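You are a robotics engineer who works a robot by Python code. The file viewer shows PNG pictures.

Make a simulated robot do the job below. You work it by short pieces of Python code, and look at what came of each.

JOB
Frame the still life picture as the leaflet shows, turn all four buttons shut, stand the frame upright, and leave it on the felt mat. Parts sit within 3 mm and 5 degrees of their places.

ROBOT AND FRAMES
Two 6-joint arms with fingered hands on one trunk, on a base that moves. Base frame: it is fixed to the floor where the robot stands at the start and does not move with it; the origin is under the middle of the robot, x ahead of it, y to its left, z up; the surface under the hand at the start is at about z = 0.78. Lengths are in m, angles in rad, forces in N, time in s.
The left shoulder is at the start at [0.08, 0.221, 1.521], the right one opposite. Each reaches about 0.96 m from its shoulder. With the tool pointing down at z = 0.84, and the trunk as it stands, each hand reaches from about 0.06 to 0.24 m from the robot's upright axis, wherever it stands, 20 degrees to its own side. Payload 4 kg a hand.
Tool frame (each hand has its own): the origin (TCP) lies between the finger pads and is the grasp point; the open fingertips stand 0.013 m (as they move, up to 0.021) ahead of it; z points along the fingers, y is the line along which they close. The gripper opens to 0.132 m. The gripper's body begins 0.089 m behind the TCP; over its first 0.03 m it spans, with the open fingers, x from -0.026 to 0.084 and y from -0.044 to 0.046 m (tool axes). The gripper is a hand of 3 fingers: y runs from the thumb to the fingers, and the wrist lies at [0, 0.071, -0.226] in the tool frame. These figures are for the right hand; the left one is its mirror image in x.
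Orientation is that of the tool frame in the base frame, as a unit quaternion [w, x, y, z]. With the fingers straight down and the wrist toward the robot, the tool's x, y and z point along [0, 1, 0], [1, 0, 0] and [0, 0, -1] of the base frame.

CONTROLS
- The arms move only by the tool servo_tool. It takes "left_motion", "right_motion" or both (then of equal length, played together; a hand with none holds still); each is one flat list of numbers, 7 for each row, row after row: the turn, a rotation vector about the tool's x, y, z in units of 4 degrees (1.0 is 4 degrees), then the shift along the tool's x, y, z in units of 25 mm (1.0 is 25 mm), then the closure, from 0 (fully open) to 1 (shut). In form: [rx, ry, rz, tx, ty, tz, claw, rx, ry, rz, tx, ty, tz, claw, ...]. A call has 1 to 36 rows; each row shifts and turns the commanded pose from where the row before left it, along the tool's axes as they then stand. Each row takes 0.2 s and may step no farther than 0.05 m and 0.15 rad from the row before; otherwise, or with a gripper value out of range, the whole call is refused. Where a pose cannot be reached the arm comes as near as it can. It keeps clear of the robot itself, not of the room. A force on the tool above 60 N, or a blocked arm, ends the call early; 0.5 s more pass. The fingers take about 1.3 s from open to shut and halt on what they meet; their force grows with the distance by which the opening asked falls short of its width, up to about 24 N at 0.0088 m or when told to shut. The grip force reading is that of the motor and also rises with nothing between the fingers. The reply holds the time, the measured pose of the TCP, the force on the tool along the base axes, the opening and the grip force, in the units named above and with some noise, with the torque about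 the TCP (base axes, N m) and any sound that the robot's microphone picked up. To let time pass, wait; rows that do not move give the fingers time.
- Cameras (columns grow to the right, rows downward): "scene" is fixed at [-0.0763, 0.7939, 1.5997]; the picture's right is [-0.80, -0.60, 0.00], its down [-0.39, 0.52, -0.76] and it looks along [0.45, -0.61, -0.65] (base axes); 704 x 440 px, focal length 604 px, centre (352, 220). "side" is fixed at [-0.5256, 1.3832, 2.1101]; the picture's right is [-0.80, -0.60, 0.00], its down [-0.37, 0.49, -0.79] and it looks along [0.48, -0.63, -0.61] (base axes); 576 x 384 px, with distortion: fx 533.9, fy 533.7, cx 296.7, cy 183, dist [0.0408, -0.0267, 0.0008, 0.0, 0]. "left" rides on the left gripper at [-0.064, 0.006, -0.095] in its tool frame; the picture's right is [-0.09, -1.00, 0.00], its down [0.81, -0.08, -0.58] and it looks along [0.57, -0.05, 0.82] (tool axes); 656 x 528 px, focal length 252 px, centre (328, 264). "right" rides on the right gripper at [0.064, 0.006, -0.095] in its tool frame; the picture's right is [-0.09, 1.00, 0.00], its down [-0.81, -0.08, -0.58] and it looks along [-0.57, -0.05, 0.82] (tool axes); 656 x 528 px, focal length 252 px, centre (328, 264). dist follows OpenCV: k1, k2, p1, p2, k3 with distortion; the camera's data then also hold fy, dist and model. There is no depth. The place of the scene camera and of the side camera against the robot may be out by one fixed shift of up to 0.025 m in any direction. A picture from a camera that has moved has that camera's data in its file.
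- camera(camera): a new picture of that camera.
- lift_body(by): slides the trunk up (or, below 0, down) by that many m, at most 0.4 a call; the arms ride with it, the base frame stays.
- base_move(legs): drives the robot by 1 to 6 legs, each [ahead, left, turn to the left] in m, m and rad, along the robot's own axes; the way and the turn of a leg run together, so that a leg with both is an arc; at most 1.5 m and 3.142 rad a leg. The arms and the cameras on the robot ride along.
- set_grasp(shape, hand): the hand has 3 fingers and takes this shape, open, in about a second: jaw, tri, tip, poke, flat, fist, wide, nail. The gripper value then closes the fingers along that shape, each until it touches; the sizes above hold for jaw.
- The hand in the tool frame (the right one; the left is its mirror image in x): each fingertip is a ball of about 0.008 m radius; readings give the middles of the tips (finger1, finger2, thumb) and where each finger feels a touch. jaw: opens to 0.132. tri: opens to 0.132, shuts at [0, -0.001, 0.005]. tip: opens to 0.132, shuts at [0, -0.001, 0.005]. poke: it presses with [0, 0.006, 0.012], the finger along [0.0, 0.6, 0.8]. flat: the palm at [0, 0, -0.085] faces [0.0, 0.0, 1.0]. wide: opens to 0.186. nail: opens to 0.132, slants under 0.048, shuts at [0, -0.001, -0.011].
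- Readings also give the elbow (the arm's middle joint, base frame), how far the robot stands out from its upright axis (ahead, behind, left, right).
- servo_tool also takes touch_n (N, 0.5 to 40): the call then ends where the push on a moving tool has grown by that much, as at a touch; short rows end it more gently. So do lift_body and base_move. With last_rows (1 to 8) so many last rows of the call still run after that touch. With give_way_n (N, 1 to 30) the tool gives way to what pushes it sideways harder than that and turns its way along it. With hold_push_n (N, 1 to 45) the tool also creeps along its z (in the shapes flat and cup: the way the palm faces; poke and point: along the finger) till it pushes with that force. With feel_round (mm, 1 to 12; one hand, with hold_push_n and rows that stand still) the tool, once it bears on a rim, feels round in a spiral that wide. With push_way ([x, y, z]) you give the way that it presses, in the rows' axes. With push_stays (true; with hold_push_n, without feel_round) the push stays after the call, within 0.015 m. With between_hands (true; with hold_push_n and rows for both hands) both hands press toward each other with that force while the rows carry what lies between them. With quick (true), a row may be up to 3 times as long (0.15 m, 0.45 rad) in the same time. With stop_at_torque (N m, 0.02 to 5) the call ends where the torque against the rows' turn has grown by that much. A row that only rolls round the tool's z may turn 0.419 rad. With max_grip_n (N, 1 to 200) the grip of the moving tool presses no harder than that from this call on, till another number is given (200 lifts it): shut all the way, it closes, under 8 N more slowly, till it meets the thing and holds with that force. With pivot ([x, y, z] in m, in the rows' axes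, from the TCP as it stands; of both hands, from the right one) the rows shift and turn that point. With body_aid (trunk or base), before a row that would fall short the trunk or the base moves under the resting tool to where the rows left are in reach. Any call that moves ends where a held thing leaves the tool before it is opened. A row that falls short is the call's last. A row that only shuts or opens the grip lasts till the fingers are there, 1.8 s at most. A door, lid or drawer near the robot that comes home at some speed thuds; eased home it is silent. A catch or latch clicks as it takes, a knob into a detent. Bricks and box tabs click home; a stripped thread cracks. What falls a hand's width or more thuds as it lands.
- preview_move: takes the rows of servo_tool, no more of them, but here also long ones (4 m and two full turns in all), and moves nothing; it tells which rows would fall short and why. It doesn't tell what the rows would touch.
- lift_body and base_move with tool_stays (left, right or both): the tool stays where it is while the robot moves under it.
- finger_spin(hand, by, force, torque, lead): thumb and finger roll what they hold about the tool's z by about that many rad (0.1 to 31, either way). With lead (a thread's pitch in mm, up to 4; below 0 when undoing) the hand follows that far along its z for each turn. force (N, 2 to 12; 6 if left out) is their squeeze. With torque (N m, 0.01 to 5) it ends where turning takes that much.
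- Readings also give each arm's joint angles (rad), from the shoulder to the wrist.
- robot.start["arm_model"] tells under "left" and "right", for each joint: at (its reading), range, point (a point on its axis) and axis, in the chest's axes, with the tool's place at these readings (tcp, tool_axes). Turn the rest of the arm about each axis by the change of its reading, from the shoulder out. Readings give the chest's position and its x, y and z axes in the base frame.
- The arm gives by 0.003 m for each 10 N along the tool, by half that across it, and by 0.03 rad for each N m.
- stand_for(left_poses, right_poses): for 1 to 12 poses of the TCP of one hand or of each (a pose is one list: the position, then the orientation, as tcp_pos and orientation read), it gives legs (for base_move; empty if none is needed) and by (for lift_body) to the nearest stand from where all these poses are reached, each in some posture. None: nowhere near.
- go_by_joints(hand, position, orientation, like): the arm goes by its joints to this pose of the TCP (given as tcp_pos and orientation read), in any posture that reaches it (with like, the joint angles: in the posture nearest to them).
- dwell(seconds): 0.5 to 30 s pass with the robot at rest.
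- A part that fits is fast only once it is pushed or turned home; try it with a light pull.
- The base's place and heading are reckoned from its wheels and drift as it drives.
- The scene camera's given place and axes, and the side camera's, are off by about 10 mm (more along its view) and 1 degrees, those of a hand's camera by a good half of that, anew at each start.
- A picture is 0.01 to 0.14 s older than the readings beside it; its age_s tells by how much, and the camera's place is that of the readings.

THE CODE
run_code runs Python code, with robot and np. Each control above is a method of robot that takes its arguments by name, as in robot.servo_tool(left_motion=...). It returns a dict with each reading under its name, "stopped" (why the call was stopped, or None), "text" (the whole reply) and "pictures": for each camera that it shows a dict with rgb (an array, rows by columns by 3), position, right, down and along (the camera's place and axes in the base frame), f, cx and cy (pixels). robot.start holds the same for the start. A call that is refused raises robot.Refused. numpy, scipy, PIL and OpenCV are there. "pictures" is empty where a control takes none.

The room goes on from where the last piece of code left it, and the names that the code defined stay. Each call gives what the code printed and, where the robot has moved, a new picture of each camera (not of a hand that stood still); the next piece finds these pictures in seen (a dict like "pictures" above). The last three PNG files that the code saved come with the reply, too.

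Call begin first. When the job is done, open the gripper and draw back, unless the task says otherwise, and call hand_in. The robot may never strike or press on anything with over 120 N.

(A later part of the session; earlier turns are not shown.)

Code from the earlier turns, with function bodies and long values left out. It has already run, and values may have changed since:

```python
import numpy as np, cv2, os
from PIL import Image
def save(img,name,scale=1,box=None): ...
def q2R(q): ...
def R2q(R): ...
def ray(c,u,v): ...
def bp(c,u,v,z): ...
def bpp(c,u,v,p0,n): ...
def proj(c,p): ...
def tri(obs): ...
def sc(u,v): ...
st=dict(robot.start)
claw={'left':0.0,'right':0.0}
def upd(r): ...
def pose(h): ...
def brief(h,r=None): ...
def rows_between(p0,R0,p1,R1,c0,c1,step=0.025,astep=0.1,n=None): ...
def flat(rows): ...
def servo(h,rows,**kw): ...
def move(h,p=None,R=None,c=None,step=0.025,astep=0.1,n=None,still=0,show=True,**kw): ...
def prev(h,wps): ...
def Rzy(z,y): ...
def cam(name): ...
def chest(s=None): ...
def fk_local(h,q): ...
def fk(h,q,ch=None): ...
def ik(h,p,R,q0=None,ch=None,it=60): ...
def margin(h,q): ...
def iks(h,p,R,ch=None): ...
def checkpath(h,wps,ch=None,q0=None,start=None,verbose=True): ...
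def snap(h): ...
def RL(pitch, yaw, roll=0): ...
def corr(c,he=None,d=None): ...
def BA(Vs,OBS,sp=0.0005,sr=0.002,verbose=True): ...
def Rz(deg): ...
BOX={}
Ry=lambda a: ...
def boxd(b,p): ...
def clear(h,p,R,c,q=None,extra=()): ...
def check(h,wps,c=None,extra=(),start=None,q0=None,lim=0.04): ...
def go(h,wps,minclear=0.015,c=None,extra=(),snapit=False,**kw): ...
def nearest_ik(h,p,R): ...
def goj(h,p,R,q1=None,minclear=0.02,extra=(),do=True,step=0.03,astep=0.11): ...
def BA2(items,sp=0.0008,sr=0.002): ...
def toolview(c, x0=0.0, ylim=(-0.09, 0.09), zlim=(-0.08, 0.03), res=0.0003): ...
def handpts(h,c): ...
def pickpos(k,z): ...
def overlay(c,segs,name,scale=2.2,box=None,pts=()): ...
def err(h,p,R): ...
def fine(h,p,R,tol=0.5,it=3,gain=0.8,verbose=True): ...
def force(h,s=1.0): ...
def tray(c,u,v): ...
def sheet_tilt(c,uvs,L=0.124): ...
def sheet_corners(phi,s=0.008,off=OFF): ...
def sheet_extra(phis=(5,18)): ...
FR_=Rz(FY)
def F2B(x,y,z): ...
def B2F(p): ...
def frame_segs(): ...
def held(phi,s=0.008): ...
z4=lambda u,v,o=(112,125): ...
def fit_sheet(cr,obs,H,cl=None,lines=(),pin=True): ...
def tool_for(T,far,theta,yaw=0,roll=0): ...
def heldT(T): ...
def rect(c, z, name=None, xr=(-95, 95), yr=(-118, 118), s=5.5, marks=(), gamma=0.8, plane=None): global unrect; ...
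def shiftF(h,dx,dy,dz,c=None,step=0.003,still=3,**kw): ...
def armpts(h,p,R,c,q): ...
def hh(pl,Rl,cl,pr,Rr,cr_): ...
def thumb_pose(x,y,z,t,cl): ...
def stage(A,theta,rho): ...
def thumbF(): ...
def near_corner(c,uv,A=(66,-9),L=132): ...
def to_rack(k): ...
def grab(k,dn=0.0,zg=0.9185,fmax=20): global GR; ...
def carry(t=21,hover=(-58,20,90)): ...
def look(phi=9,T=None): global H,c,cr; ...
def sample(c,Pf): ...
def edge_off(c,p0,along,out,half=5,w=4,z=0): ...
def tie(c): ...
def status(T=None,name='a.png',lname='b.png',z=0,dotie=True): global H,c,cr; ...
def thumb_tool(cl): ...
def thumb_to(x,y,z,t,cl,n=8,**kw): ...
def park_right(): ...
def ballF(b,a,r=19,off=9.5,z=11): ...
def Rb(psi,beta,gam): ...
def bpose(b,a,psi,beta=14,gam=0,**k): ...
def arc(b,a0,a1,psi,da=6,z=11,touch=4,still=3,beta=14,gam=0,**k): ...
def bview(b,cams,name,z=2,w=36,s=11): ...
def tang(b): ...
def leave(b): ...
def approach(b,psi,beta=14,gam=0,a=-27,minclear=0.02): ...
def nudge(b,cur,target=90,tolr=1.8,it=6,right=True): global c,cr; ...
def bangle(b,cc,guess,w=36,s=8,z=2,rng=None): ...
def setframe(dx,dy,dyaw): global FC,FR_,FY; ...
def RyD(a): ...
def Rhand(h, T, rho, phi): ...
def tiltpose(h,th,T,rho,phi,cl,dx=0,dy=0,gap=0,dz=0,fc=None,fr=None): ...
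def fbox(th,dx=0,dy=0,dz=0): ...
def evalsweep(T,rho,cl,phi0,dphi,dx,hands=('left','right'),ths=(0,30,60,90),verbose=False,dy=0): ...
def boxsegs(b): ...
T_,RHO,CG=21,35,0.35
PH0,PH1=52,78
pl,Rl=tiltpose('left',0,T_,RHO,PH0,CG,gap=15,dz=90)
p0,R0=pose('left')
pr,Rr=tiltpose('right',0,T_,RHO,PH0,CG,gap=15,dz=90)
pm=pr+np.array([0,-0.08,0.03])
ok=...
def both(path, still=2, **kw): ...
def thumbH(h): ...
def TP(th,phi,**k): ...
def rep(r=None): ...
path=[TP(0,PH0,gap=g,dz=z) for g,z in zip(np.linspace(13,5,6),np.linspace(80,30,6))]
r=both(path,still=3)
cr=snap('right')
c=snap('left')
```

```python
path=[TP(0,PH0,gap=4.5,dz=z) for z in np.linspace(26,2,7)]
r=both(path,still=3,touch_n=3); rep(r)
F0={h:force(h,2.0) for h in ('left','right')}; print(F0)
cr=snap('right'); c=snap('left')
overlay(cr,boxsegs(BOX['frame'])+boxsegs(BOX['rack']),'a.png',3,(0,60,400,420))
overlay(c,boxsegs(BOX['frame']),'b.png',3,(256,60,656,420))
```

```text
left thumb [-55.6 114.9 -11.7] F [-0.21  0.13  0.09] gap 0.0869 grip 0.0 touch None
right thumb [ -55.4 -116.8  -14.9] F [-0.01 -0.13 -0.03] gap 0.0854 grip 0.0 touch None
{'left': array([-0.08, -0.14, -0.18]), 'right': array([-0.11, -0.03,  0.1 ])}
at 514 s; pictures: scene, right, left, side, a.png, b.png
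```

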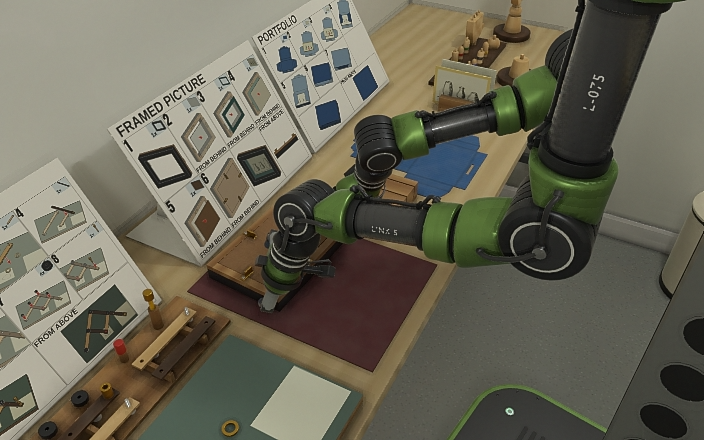

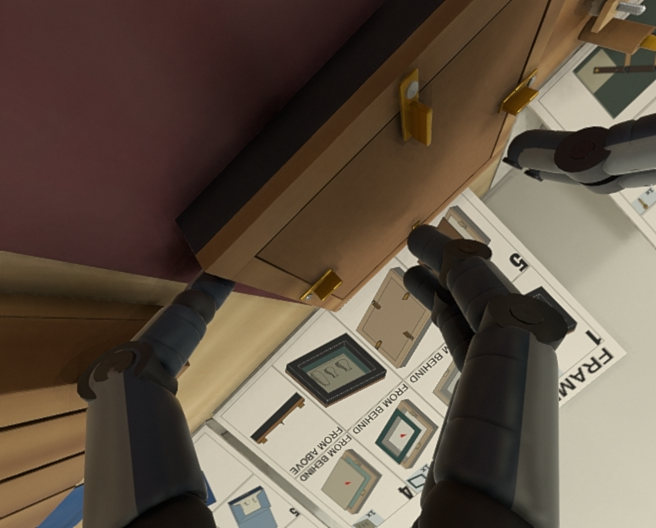

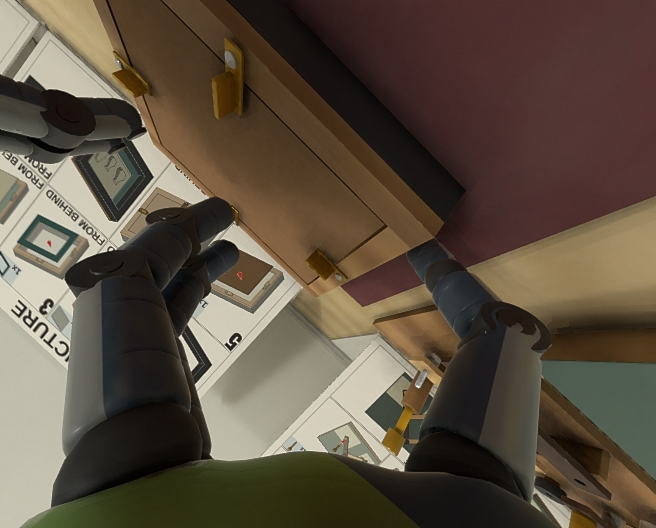

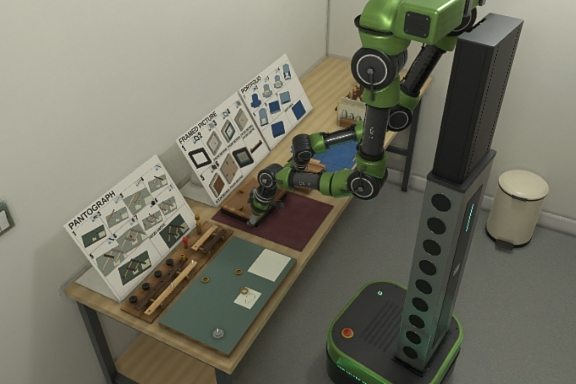

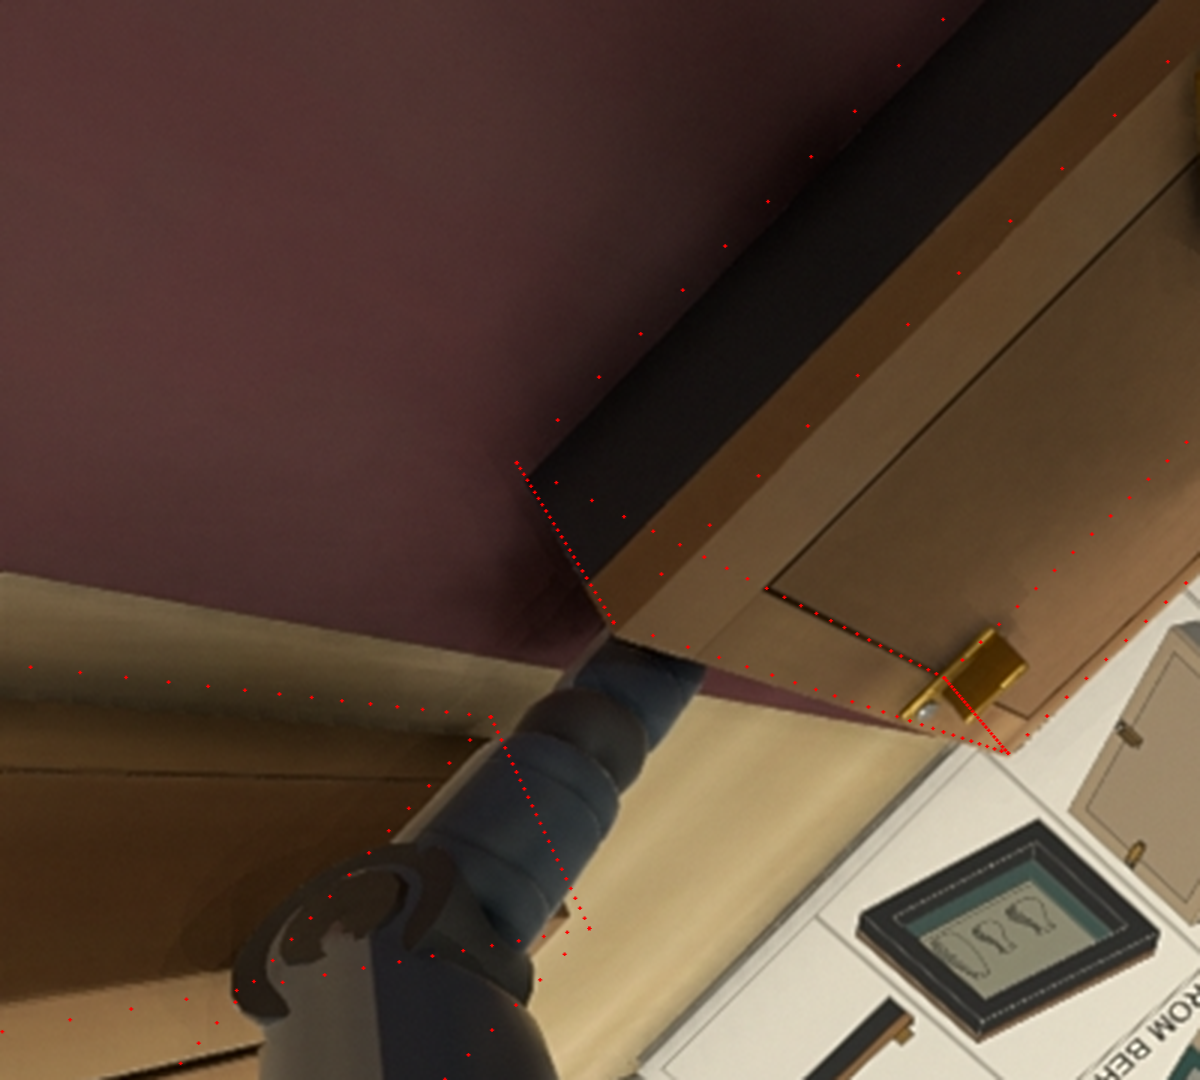

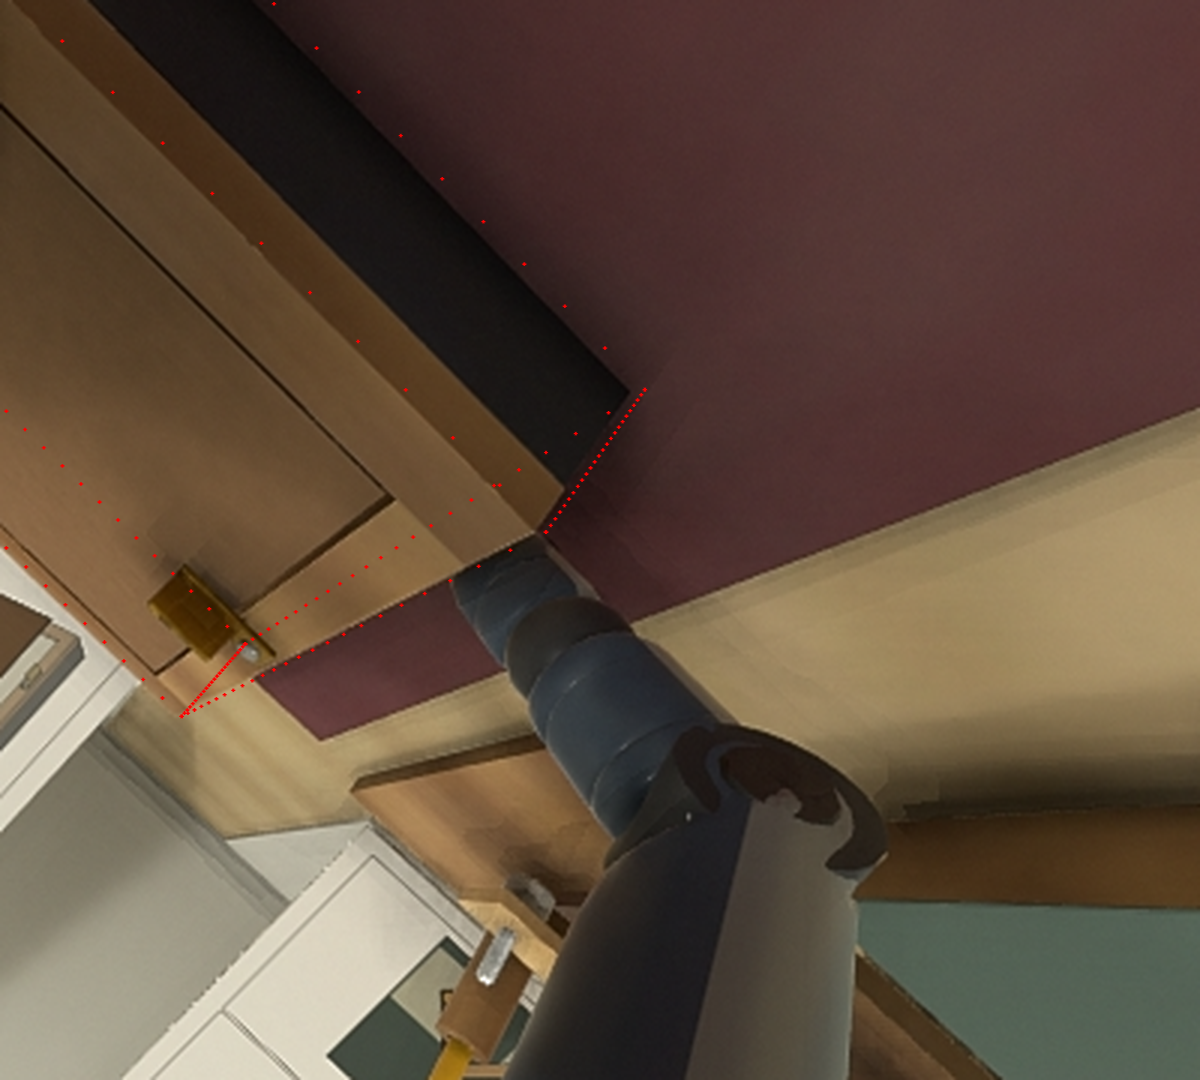

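```python
for i in range(3):
    t=thumbH('left'); d=np.array([-55.5,115.8,-15.3])-t
    if np.abs(d[[0,2]]).max()<1.0: break
    shiftF('left',*d); print(thumbH('left').round(1))
r=both([],still=8,between_hands=True,hold_push_n=7)
print(r['text']); rep(r)
```

```text
[-54.7 116.7 -17.6]
[-56.7 115.  -16.1]
[-54.  117.4 -14.4]
clock: 519.5
left_tcp_pos: [0.5207, 0.263, 0.8353]
left_orientation: [0.241, 0.893, 0.269, 0.267]
left_contact_force: [-0.9, 6.7, 0.1]
left_mean force: [0.03, 2.75, 0.7]
left_ft_torque: [0.2, -0.02, -0.13]
left_finger_gap: 0.0876
left_grasp_force: 0.1
left_shape: jaw
left_fingertips: [[-0.0123, 0.0517, 0.0049], [0.0124, 0.0503, 0.0055], [0.0002, -0.0541, 0.0048]]
left_touch: [-, -, [-0.0036, -0.0477, 0.0057]]
left_joint angles: [0.168, -0.094, 0.0, 1.48, -0.241, -1.107, -0.944]
left_elbow: [0.0819, 0.2226, 1.146]
right_tcp_pos: [0.5354, 0.1221, 0.8336]
right_orientation: [0.242, 0.169, 0.917, 0.267]
right_contact_force: [1.8, -6.3, 0.5]
right_mean force: [0.99, -3.52, 1.15]
right_ft_torque: [-0.25, -0.07, 0.11]
right_finger_gap: 0.0869
right_grasp_force: 0.1
right_shape: jaw
right_fingertips: [[0.0114, 0.0493, 0.0064], [-0.012, 0.0502, 0.0056], [0.0003, -0.0543, 0.0043]]
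right_touch: [-, -, [0.0048, -0.0481, 0.0065]]
right_joint angles: [-0.724, 0.288, 0.0, 1.007, -0.375, -1.225, -0.232]
right_elbow: [0.1845, -0.1249, 1.1734]
left joints allow a turn about the tool's z of: [4.189, -6.109]
right joints allow a turn about the tool's z of: [3.491, -2.443]
trunk travel left (down, up): [-0.773, 0.067]
robot x, y, heading: [0.0005, 0.002, -0.003]
stands out: [0.57, 0.29, 0.348, 0.321]
chest position: [0.0025, 0.0002, 1.52]
chest axes: [[1.0, 0.0, -0.0019], [0.0, 1.0, -0.0007], [0.0019, 0.0007, 1.0]]
left thumb [-54.8 110.2 -15.8] F [0.33 2.73 0.7 ] gap 0.0876 grip 0.1 touch [None, None, [-0.0036, -0.0477, 0.0057]]
right thumb [ -56.3 -112.2  -17.2] F [ 0.6  -3.61  1.15] gap 0.0869 grip 0.1 touch [None, None, [0.0048, -0.0481, 0.0065]]
at 520 s; pictures: scene, right, left, side
```

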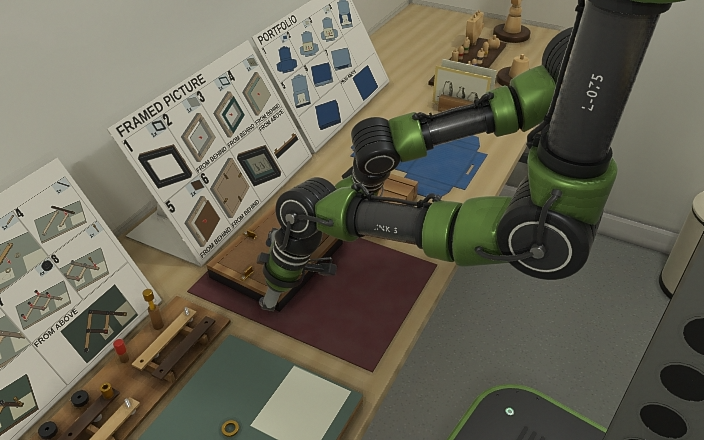

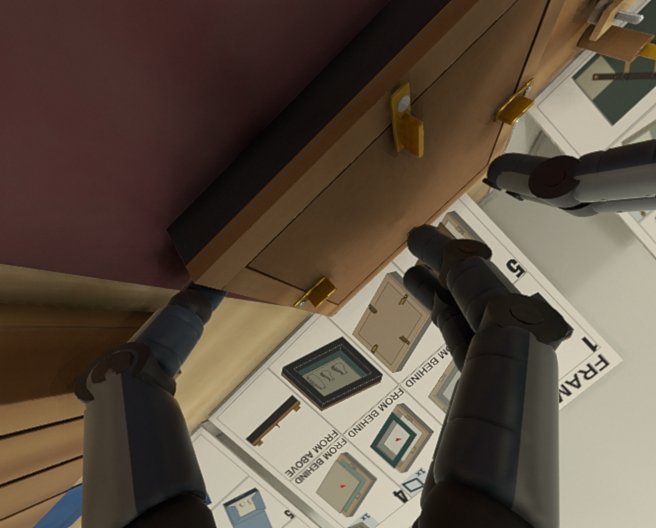

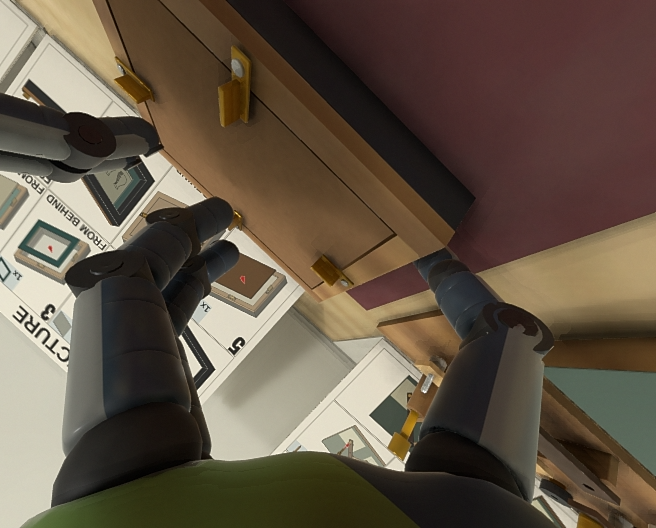

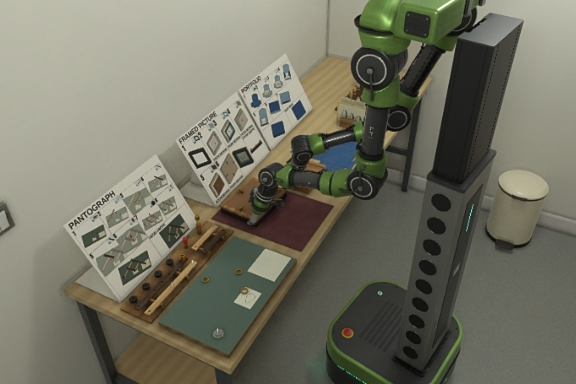

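```python
SQ=9
def carry(steps,still=4,sq=None,**kw):
    # steps: cumulative (dx,dy,dz mm in frame axes, dphi deg) for the line through both thumbs
    start=(pose('left'),pose('right')); path=[]
    tt=[np.array(st[h+'_fingertips'][2]) for h in ('left','right')]
    for dx,dy,dz,dphi in steps:
        w=[]
        for (p,R),t in zip(start,tt):
            Rn=FR_@RyD(dphi)@FR_.T@R; w.append((p+R@t+FR_@np.array([dx,dy,dz])/1000-Rn@t,Rn))
        path.append(tuple(w))
    r=both(path,still=still,start=start,between_hands=True,hold_push_n=sq or SQ,**kw)
    rep(r); return r
print({h:force(h,1.0) for h in ('left','right')})
r=carry([],still=5)
r=carry([(0.3,0,2,0),(0.6,0,4,0),(0.9,0,6,0)],still=6)
print({h:(FR_.T@(force(h,2.0)-F0[h])).round(2) for h in ('left','right')}); rep()
cr=snap('right'); c=snap('left')
overlay(cr,boxsegs(BOX['frame']),'a.png',3,(60,60,460,420))
overlay(c,boxsegs(BOX['frame']),'b.png',3,(200,60,600,420))
```

```text
{'left': array([-0.64,  6.53,  0.27]), 'right': array([ 1.54, -7.71, -0.42])}
left thumb [-54.4 110.5 -16.1] F [ 0.27  8.78 -0.53] gap 0.0868 grip 0.1 touch [None, None, [-0.0029, -0.0474, 0.0059]]
right thumb [ -57.6 -111.3  -15.4] F [ 0.81 -9.26 -0.35] gap 0.0853 grip 0.2 touch [None, None, [0.0026, -0.0471, 0.0061]]
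left thumb [-53.9 109.1  -9.6] F [-0.04  9.6  -1.55] gap 0.0864 grip 0.0 touch [None, None, [-0.003, -0.0467, 0.0062]]
right thumb [ -55.6 -111.9  -10.6] F [-0.02 -9.18 -1.05] gap 0.0856 grip 0.0 touch [None, None, [0.0029, -0.0469, 0.0064]]
{'left': array([ 0.04,  9.73, -1.16]), 'right': array([ 0.32, -9.32, -1.44])}
left thumb [-54.  108.9  -9.6] F [-0.3   9.43 -1.25] gap 0.0867 grip 0.1 touch None
right thumb [ -55.7 -112.   -10.7] F [ 0.2  -9.34 -1.34] gap 0.0858 grip 0.1 touch None
at 529 s; pictures: scene, right, left, side, a.png, b.png
```

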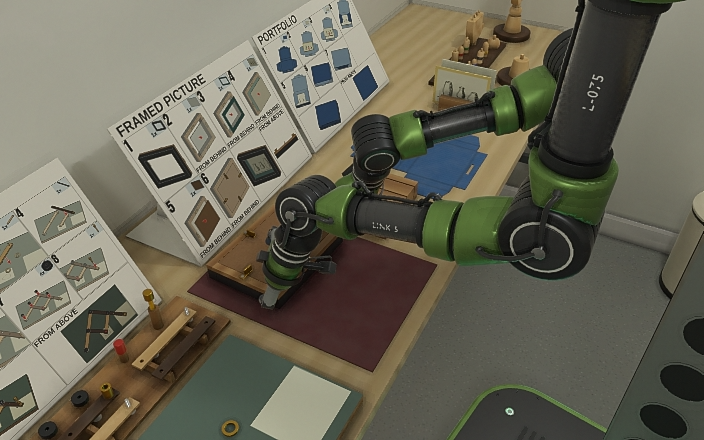

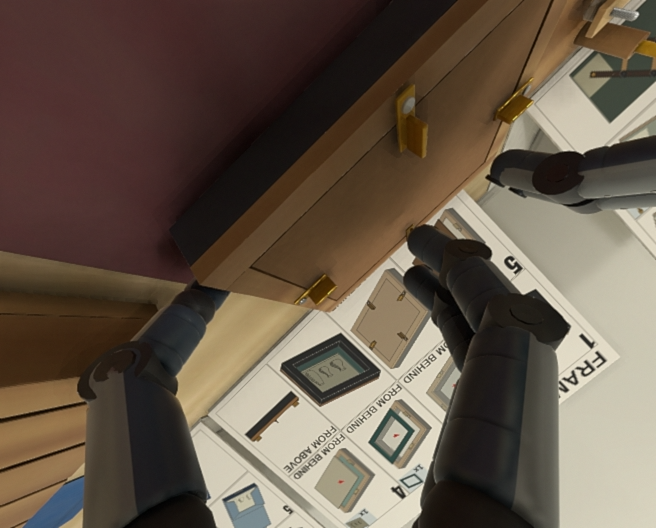

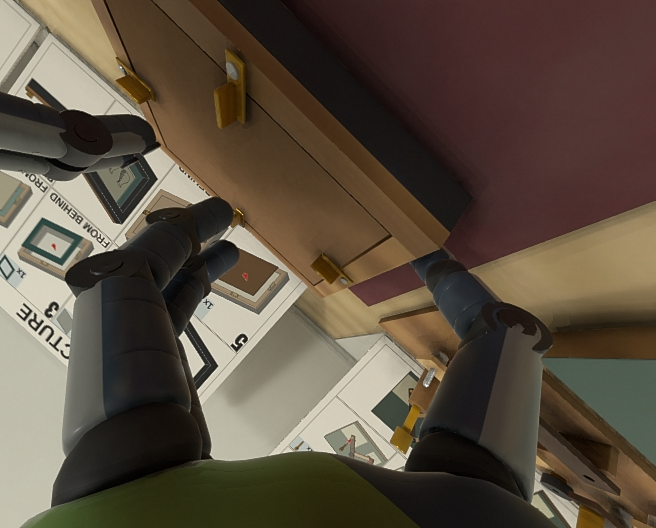

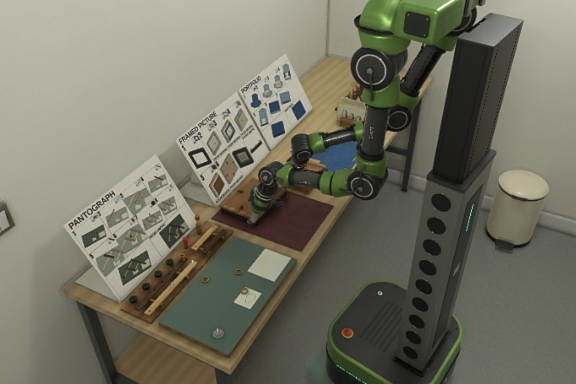

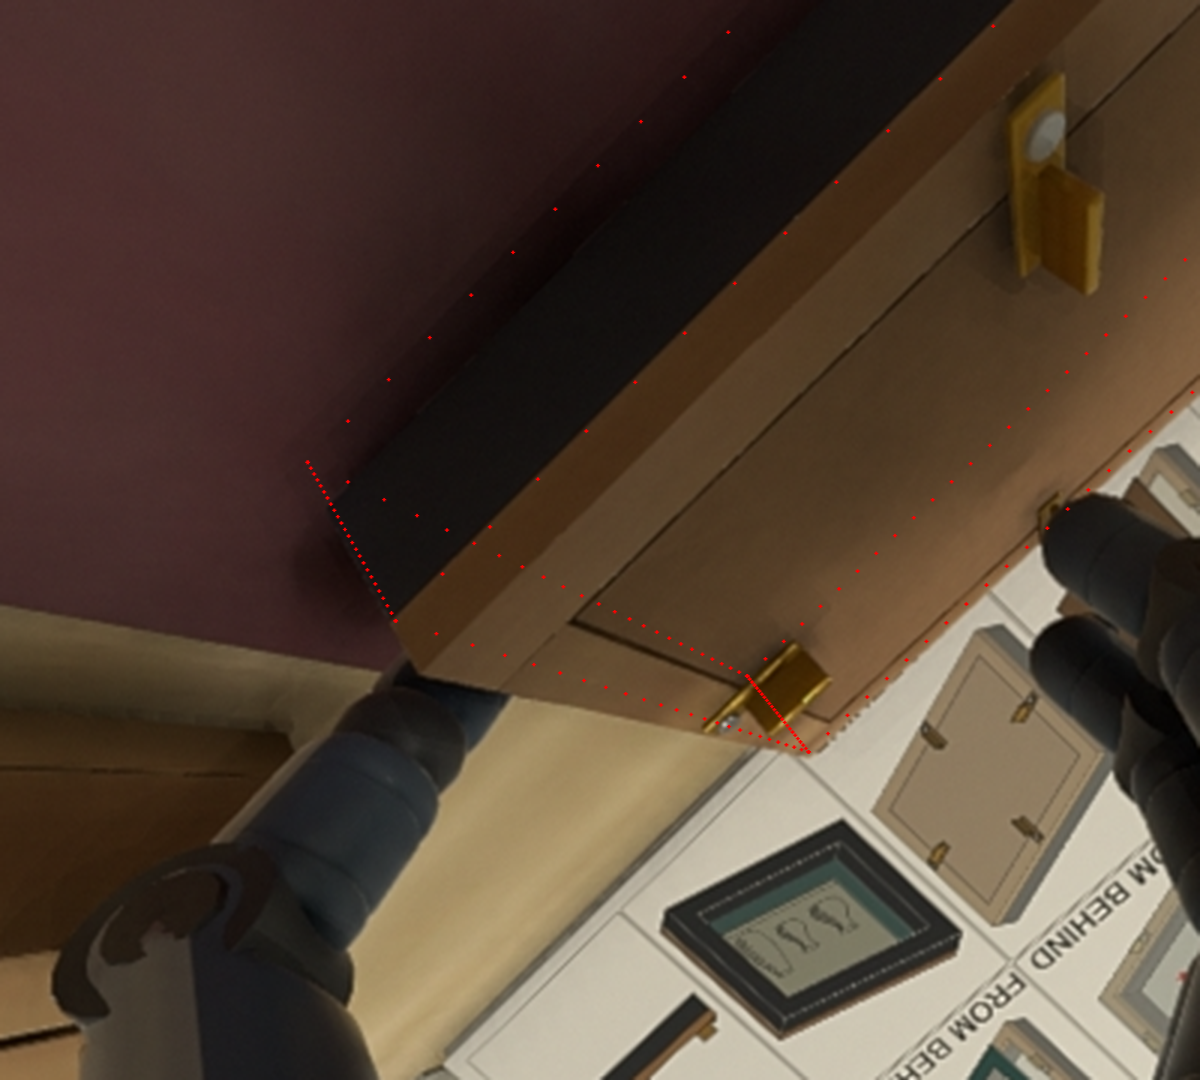

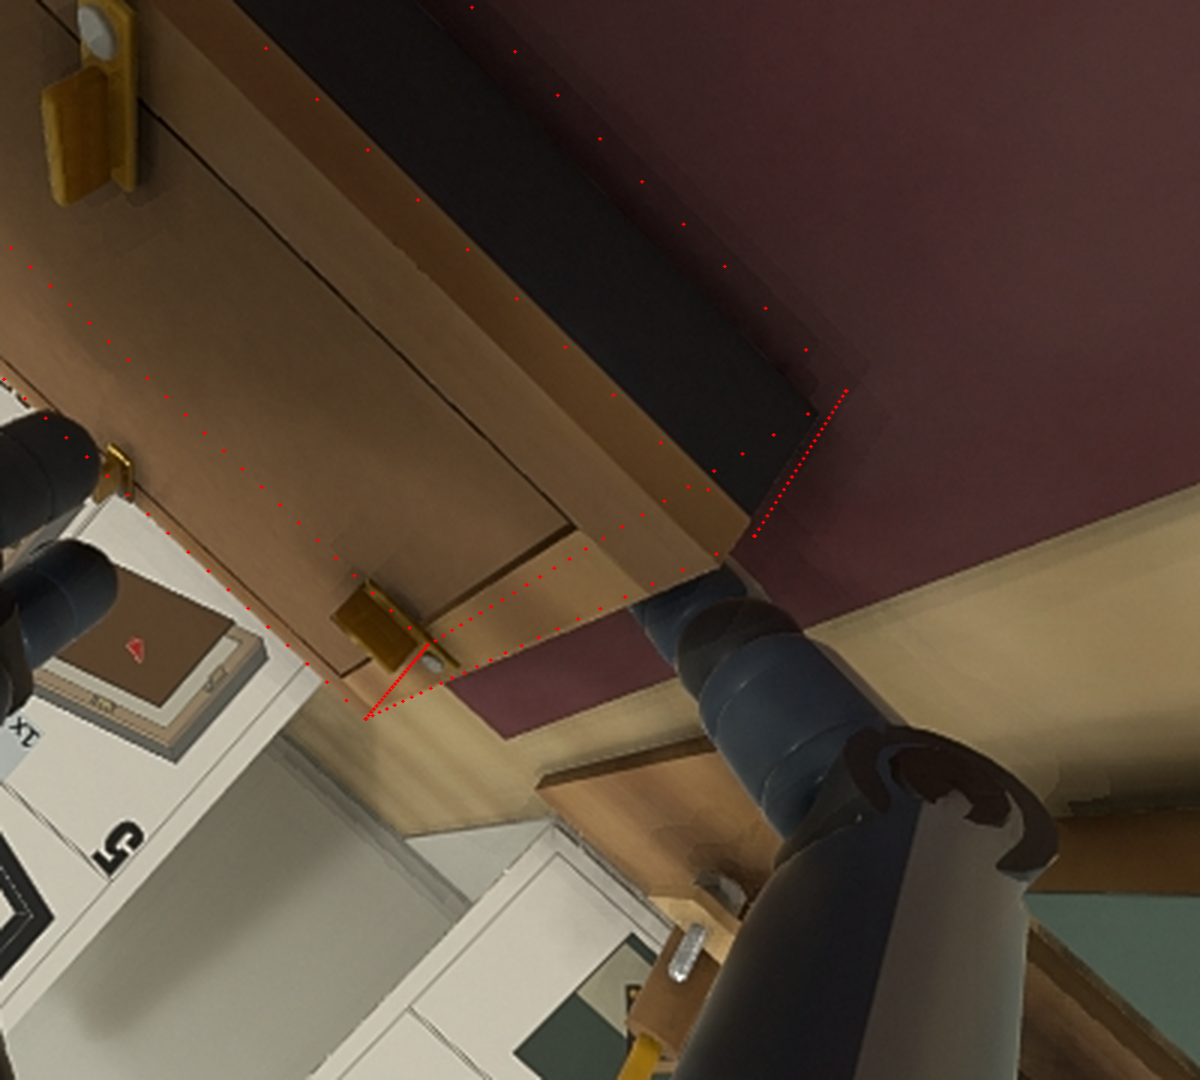

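```python
c_a,cr_a=c,cr
n=22
s=(1-np.cos(np.linspace(0,np.pi,n+1)[1:]))/2
r=carry([(-110*x,0,3*min(1,4*x),0) for x in s],still=5)
print({h:(FR_.T@(force(h,2.0)-F0[h])).round(2) for h in ('left','right')})
cr=snap('right'); c=snap('left')
def pair(a,b,box,name,sc=3):
    ims=[Image.fromarray(x['rgb']).crop(box).resize(((box[2]-box[0])*sc,(box[3]-box[1])*sc),Image.LANCZOS) for x in (a,b)]
    o=Image.new('RGB',(ims[0].width*2,ims[0].height)); o.paste(ims[0],(0,0)); o.paste(ims[1],(ims[0].width,0)); o.save(name)
pair(cr_a,cr,(130,170,370,350),'a.png'); pair(c_a,c,(290,140,530,320),'b.png')
```

```text
left thumb [-164.5  111.1   -6.4] F [ 0.25  8.94 -2.2 ] gap 0.0876 grip 0.1 touch [None, None, [-0.0027, -0.0474, 0.0076]]
right thumb [-165.9 -111.    -6.1] F [ 0.29 -9.03 -0.58] gap 0.0866 grip 0.0 touch [None, None, [0.0035, -0.0476, 0.0066]]
{'left': array([ 0.27,  9.68, -1.93]), 'right': array([ 0.89, -9.27, -0.74])}
at 538 s; pictures: scene, right, left, side, a.png, b.png
```

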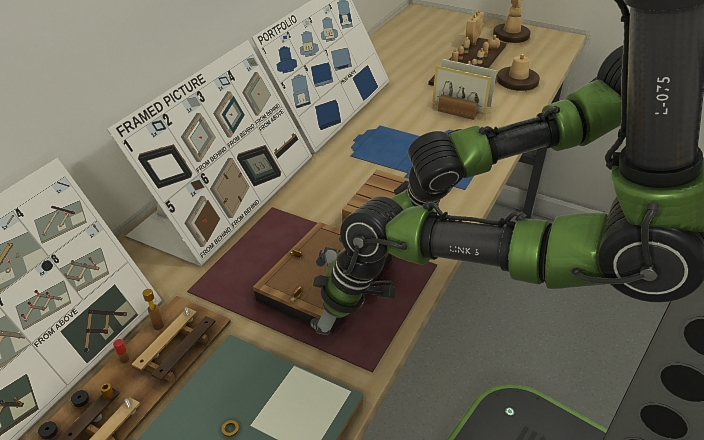

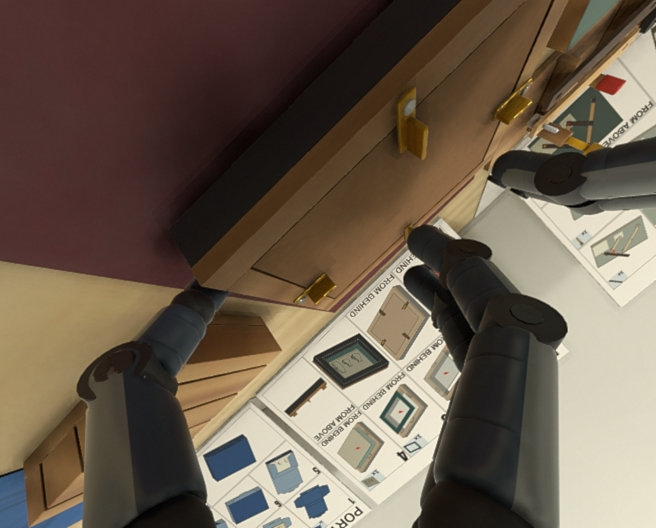

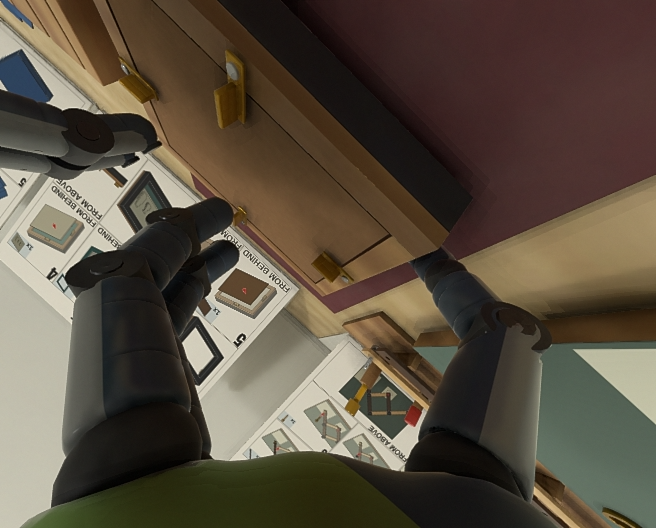

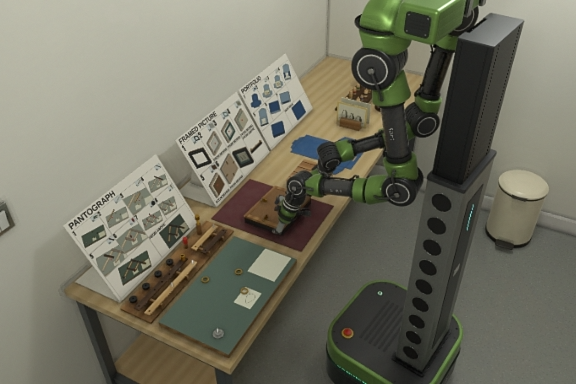

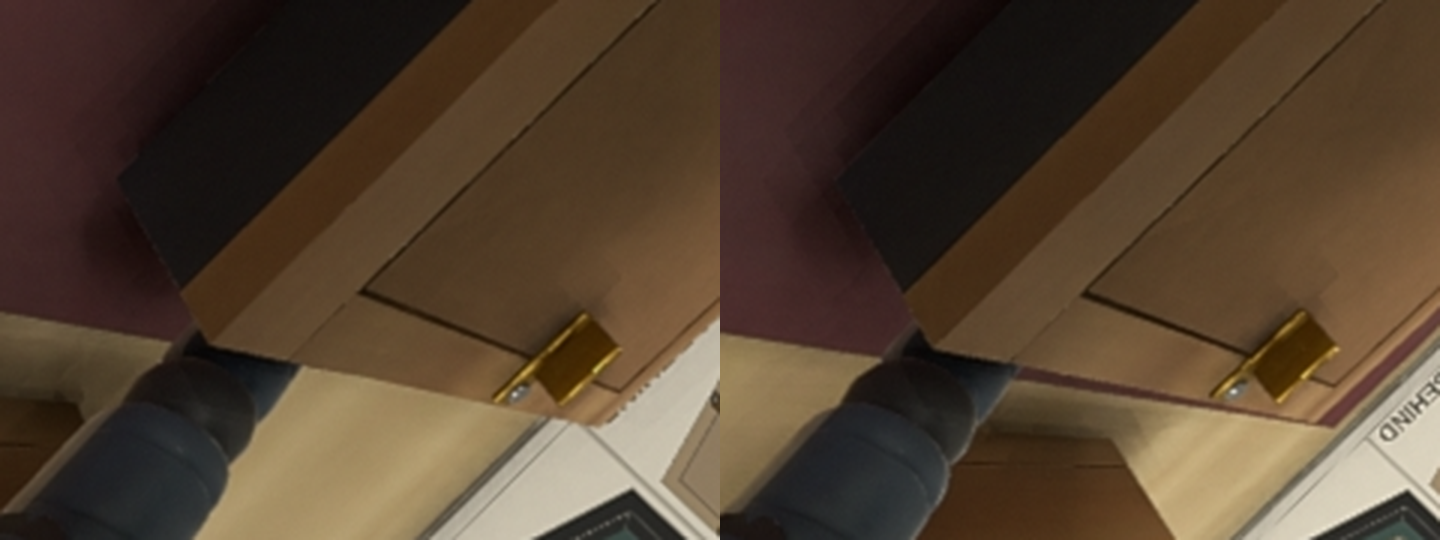

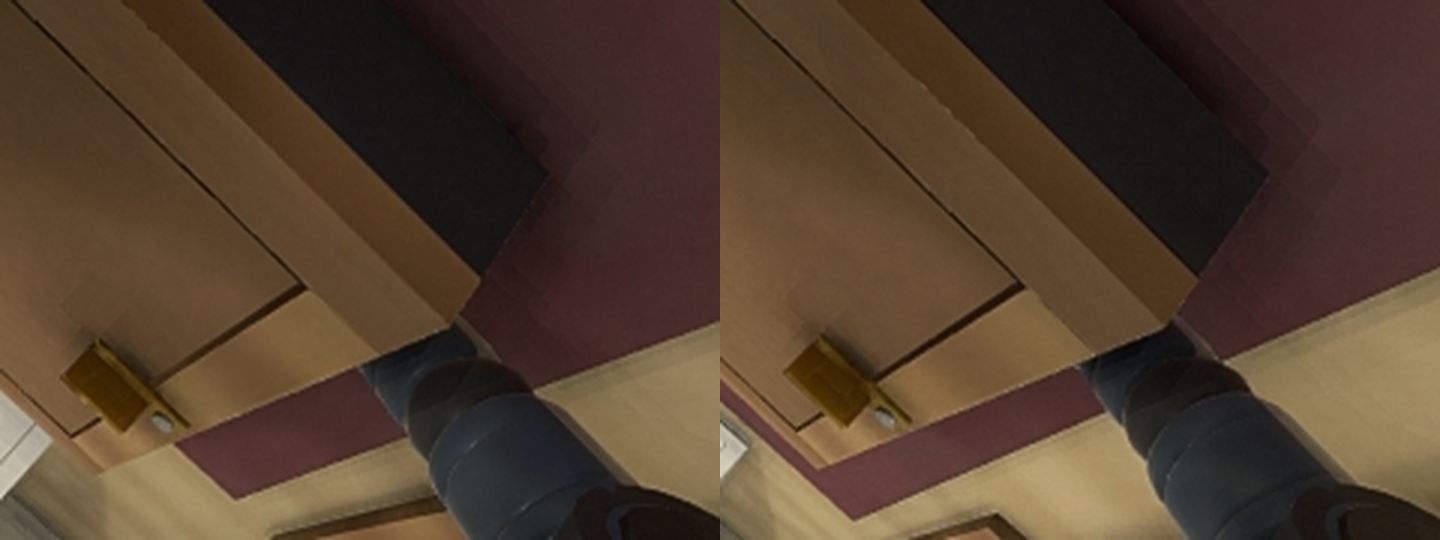

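```python
DP,HP=138.0,17.0
def Prel(th): t=np.radians(th); return np.array([-DP*np.cos(t)+HP*np.sin(t),DP*np.sin(t)+HP*np.cos(t)])
def Pnow(): return ((thumbH('left')+thumbH('right'))/2)[[0,2]]
TH=4.2; EE=Pnow()-Prel(TH); print('E',EE)
def tilt(th1,dphi=0,n=16,extra=(0,0),still=5,**kw):
    global TH
    s=(1-np.cos(np.linspace(0,np.pi,n+1)[1:]))/2; P0=Pnow(); e0=P0-(EE+Prel(TH)); steps=[]
    for x in s:
        P=EE+Prel(TH+(th1-TH)*x)+e0*(1-x)+np.array(extra)*x; steps.append((P[0]-P0[0],0,P[1]-P0[1],dphi*x))
    r=carry(steps,still=still,**kw); TH=th1
    print('P',Pnow().round(1),'want',(EE+Prel(th1)+extra).round(1),'sum F',(FR_.T@(np.array(st['left_mean force'])+np.array(st['right_mean force'])-F0['left']-F0['right'])).round(2))
    return r
def framebox(th,P=None):
    P=Pnow() if P is None else P; y=(thumbH('left')[1]+thumbH('right')[1])/2
    cen=np.array([P[0],y,P[1]])+RyD(th)@np.array([55.5,0,0.3])
    return (F2B(*cen),FR_@RyD(th),np.array([0.0825,0.1055,0.016]))
def look(th):
    global c,cr
    cr=snap('right'); c=snap('left'); sg=boxsegs(framebox(th))
    overlay(cr,sg,'a.png',2); overlay(c,sg,'b.png',2)
r=tilt(35,n=18)
look(35)
```

```text
E [-28.9639 -33.2793]
left thumb [-131.3  110.8   59.5] F [ 0.38  8.58 -1.94] gap 0.0861 grip 0.0 touch [None, None, [-0.0028, -0.047, 0.0062]]
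right thumb [-133.7 -112.2   59.3] F [-0.33 -8.85 -0.91] gap 0.0858 grip 0.1 touch [None, None, [0.0028, -0.0469, 0.0062]]
P [-132.5   59.4] want [-132.3   59.8] sum F [ 0.25 -0.12 -2.77]
at 543 s; pictures: scene, right, left, side, a.png, b.png
```

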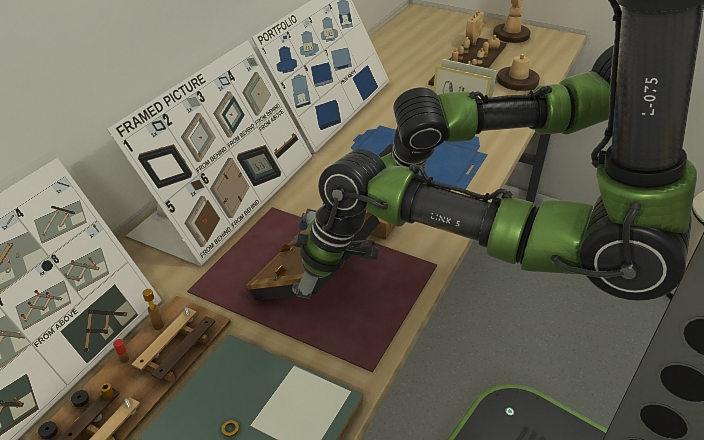

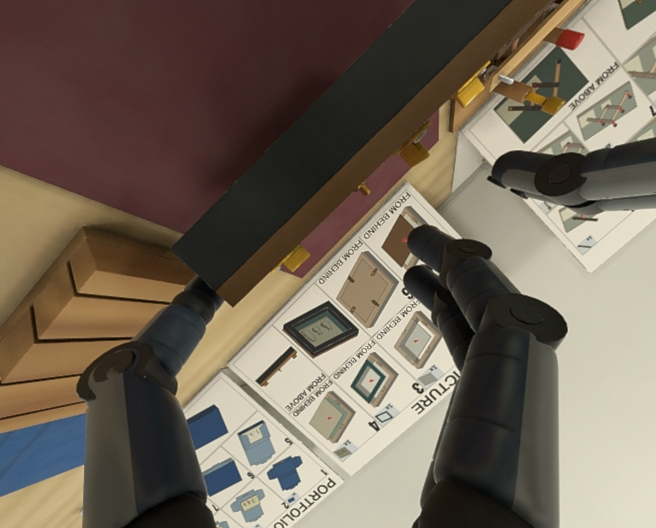

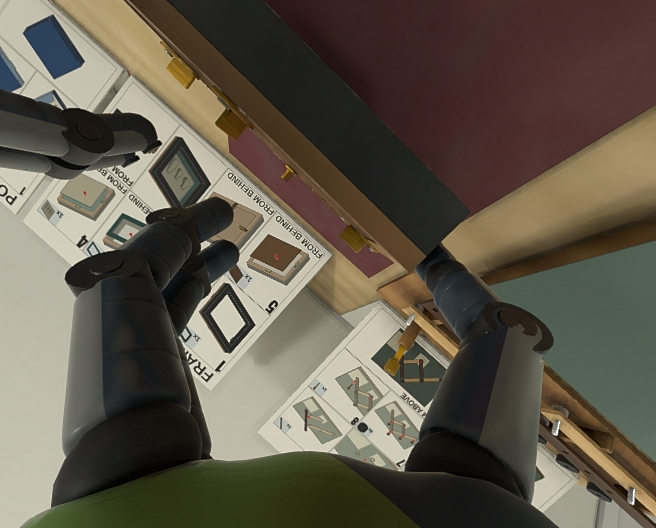

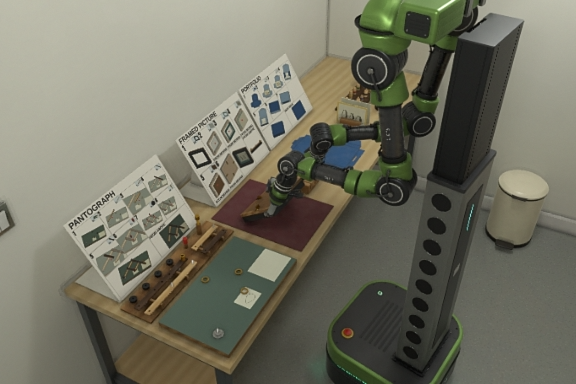

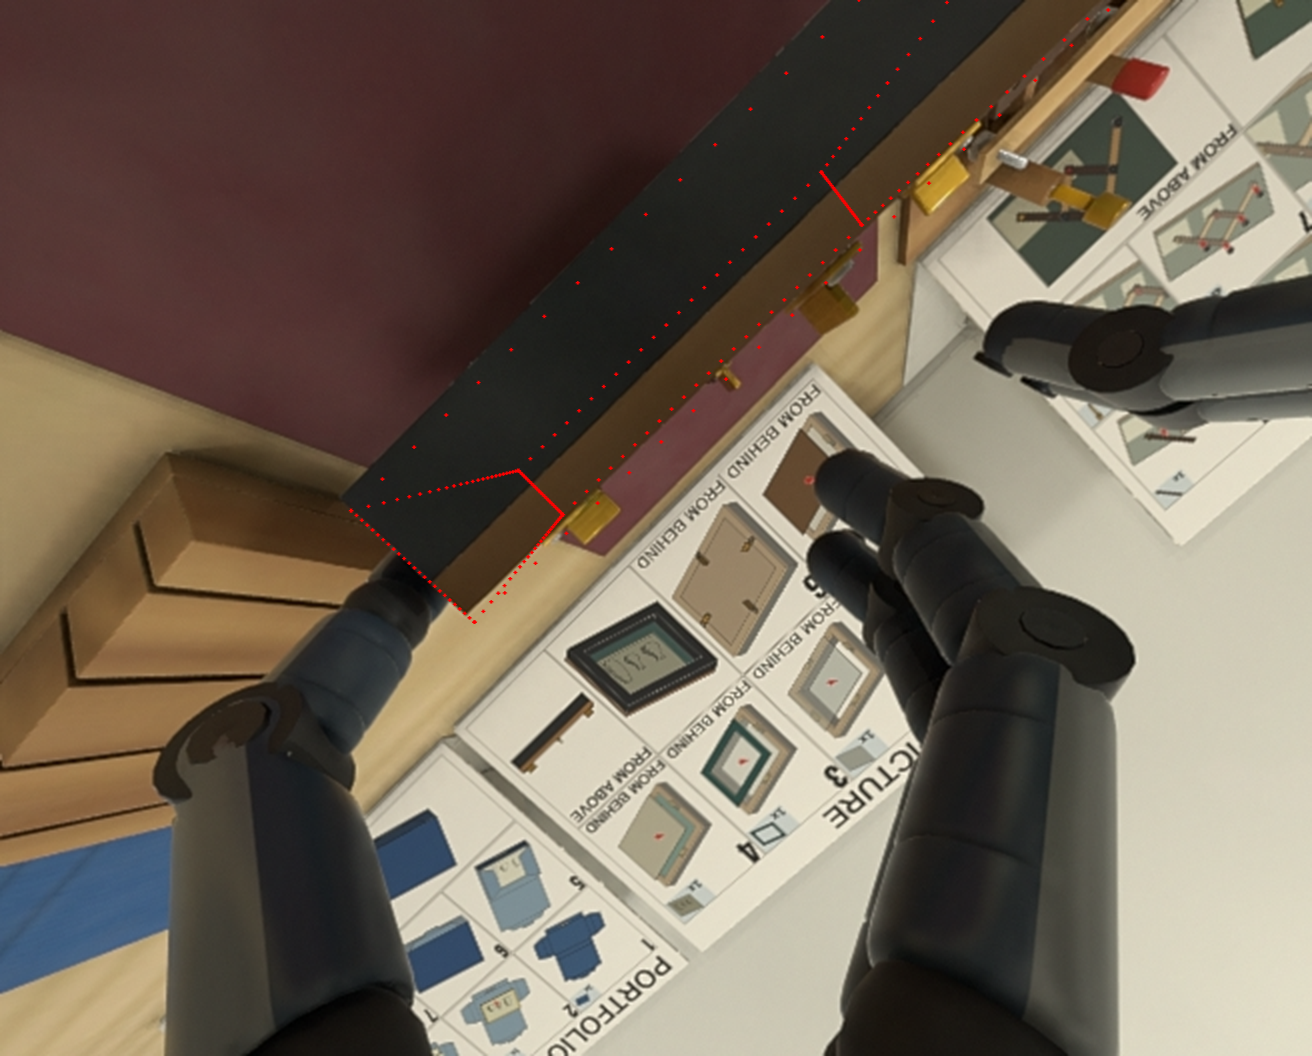

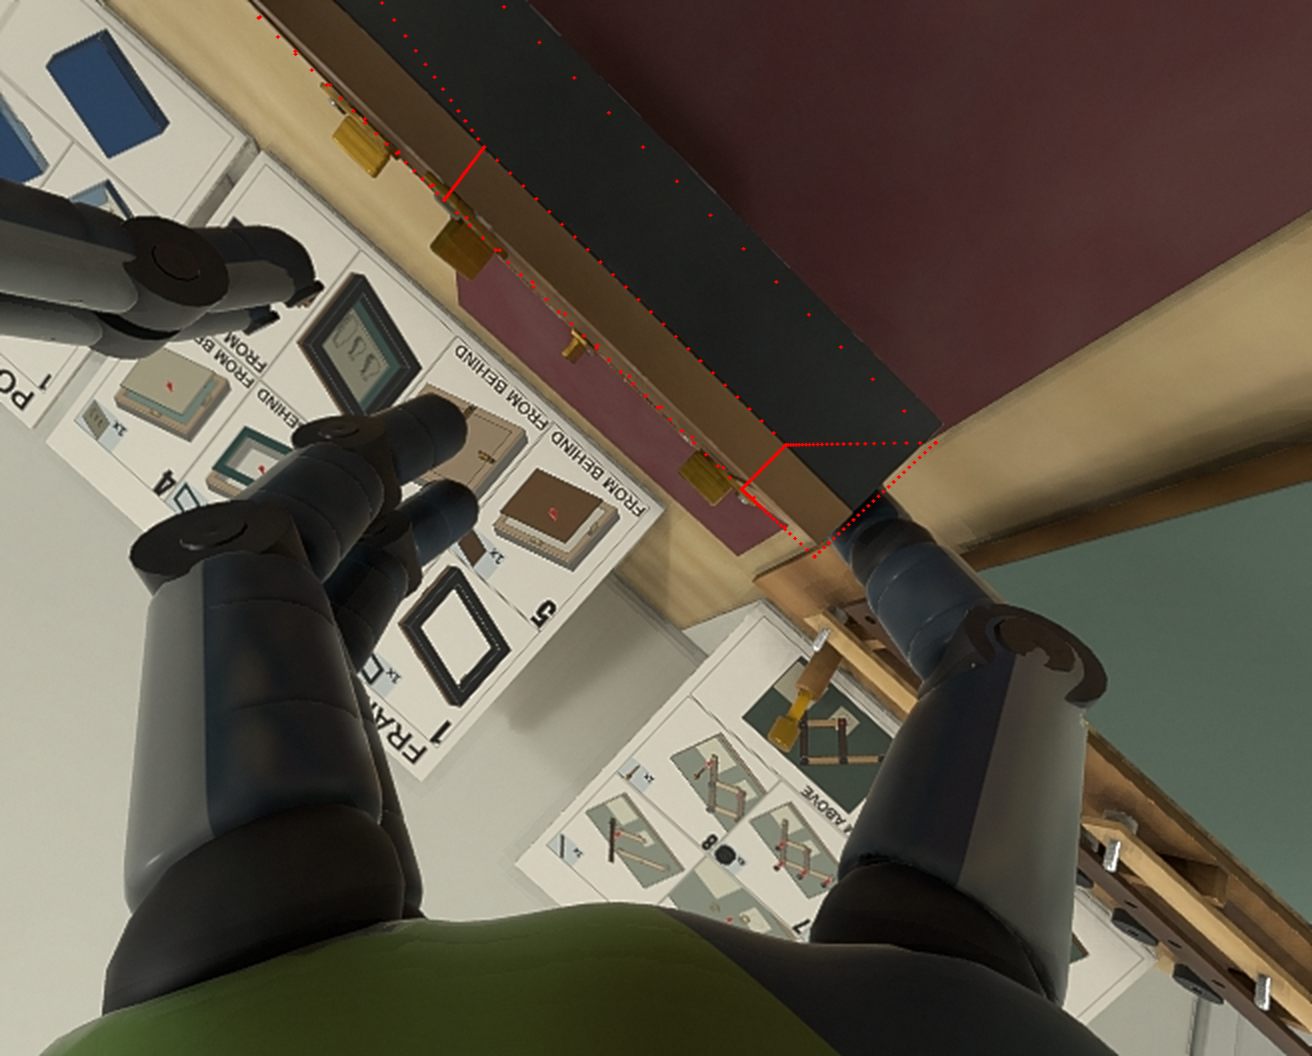

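```python
def framebox(th,P=None):
    P=Pnow() if P is None else P; y=(thumbH('left')[1]+thumbH('right')[1])/2
    cen=np.array([P[0],y,P[1]])+RyD(th)@np.array([55.5,0,-2.0])
    return (F2B(*cen),FR_@RyD(th),np.array([0.0825,0.1055,0.0165]))
r=tilt(65,dphi=5,n=18)
look(65)
```

```text
left thumb [-70.9 109.5  99.1] F [0.08 8.89 0.11] gap 0.0862 grip 0.1 touch [None, None, [-0.0031, -0.0468, 0.0063]]
right thumb [ -72.3 -112.5   98.9] F [-0.4  -9.09 -0.49] gap 0.0862 grip 0.0 touch [None, None, [0.0028, -0.0469, 0.0064]]
P [-71.6  99. ] want [-71.9  99. ] sum F [-0.12 -0.06 -0.3 ]
at 548 s; pictures: scene, right, left, side, a.png, b.png
```

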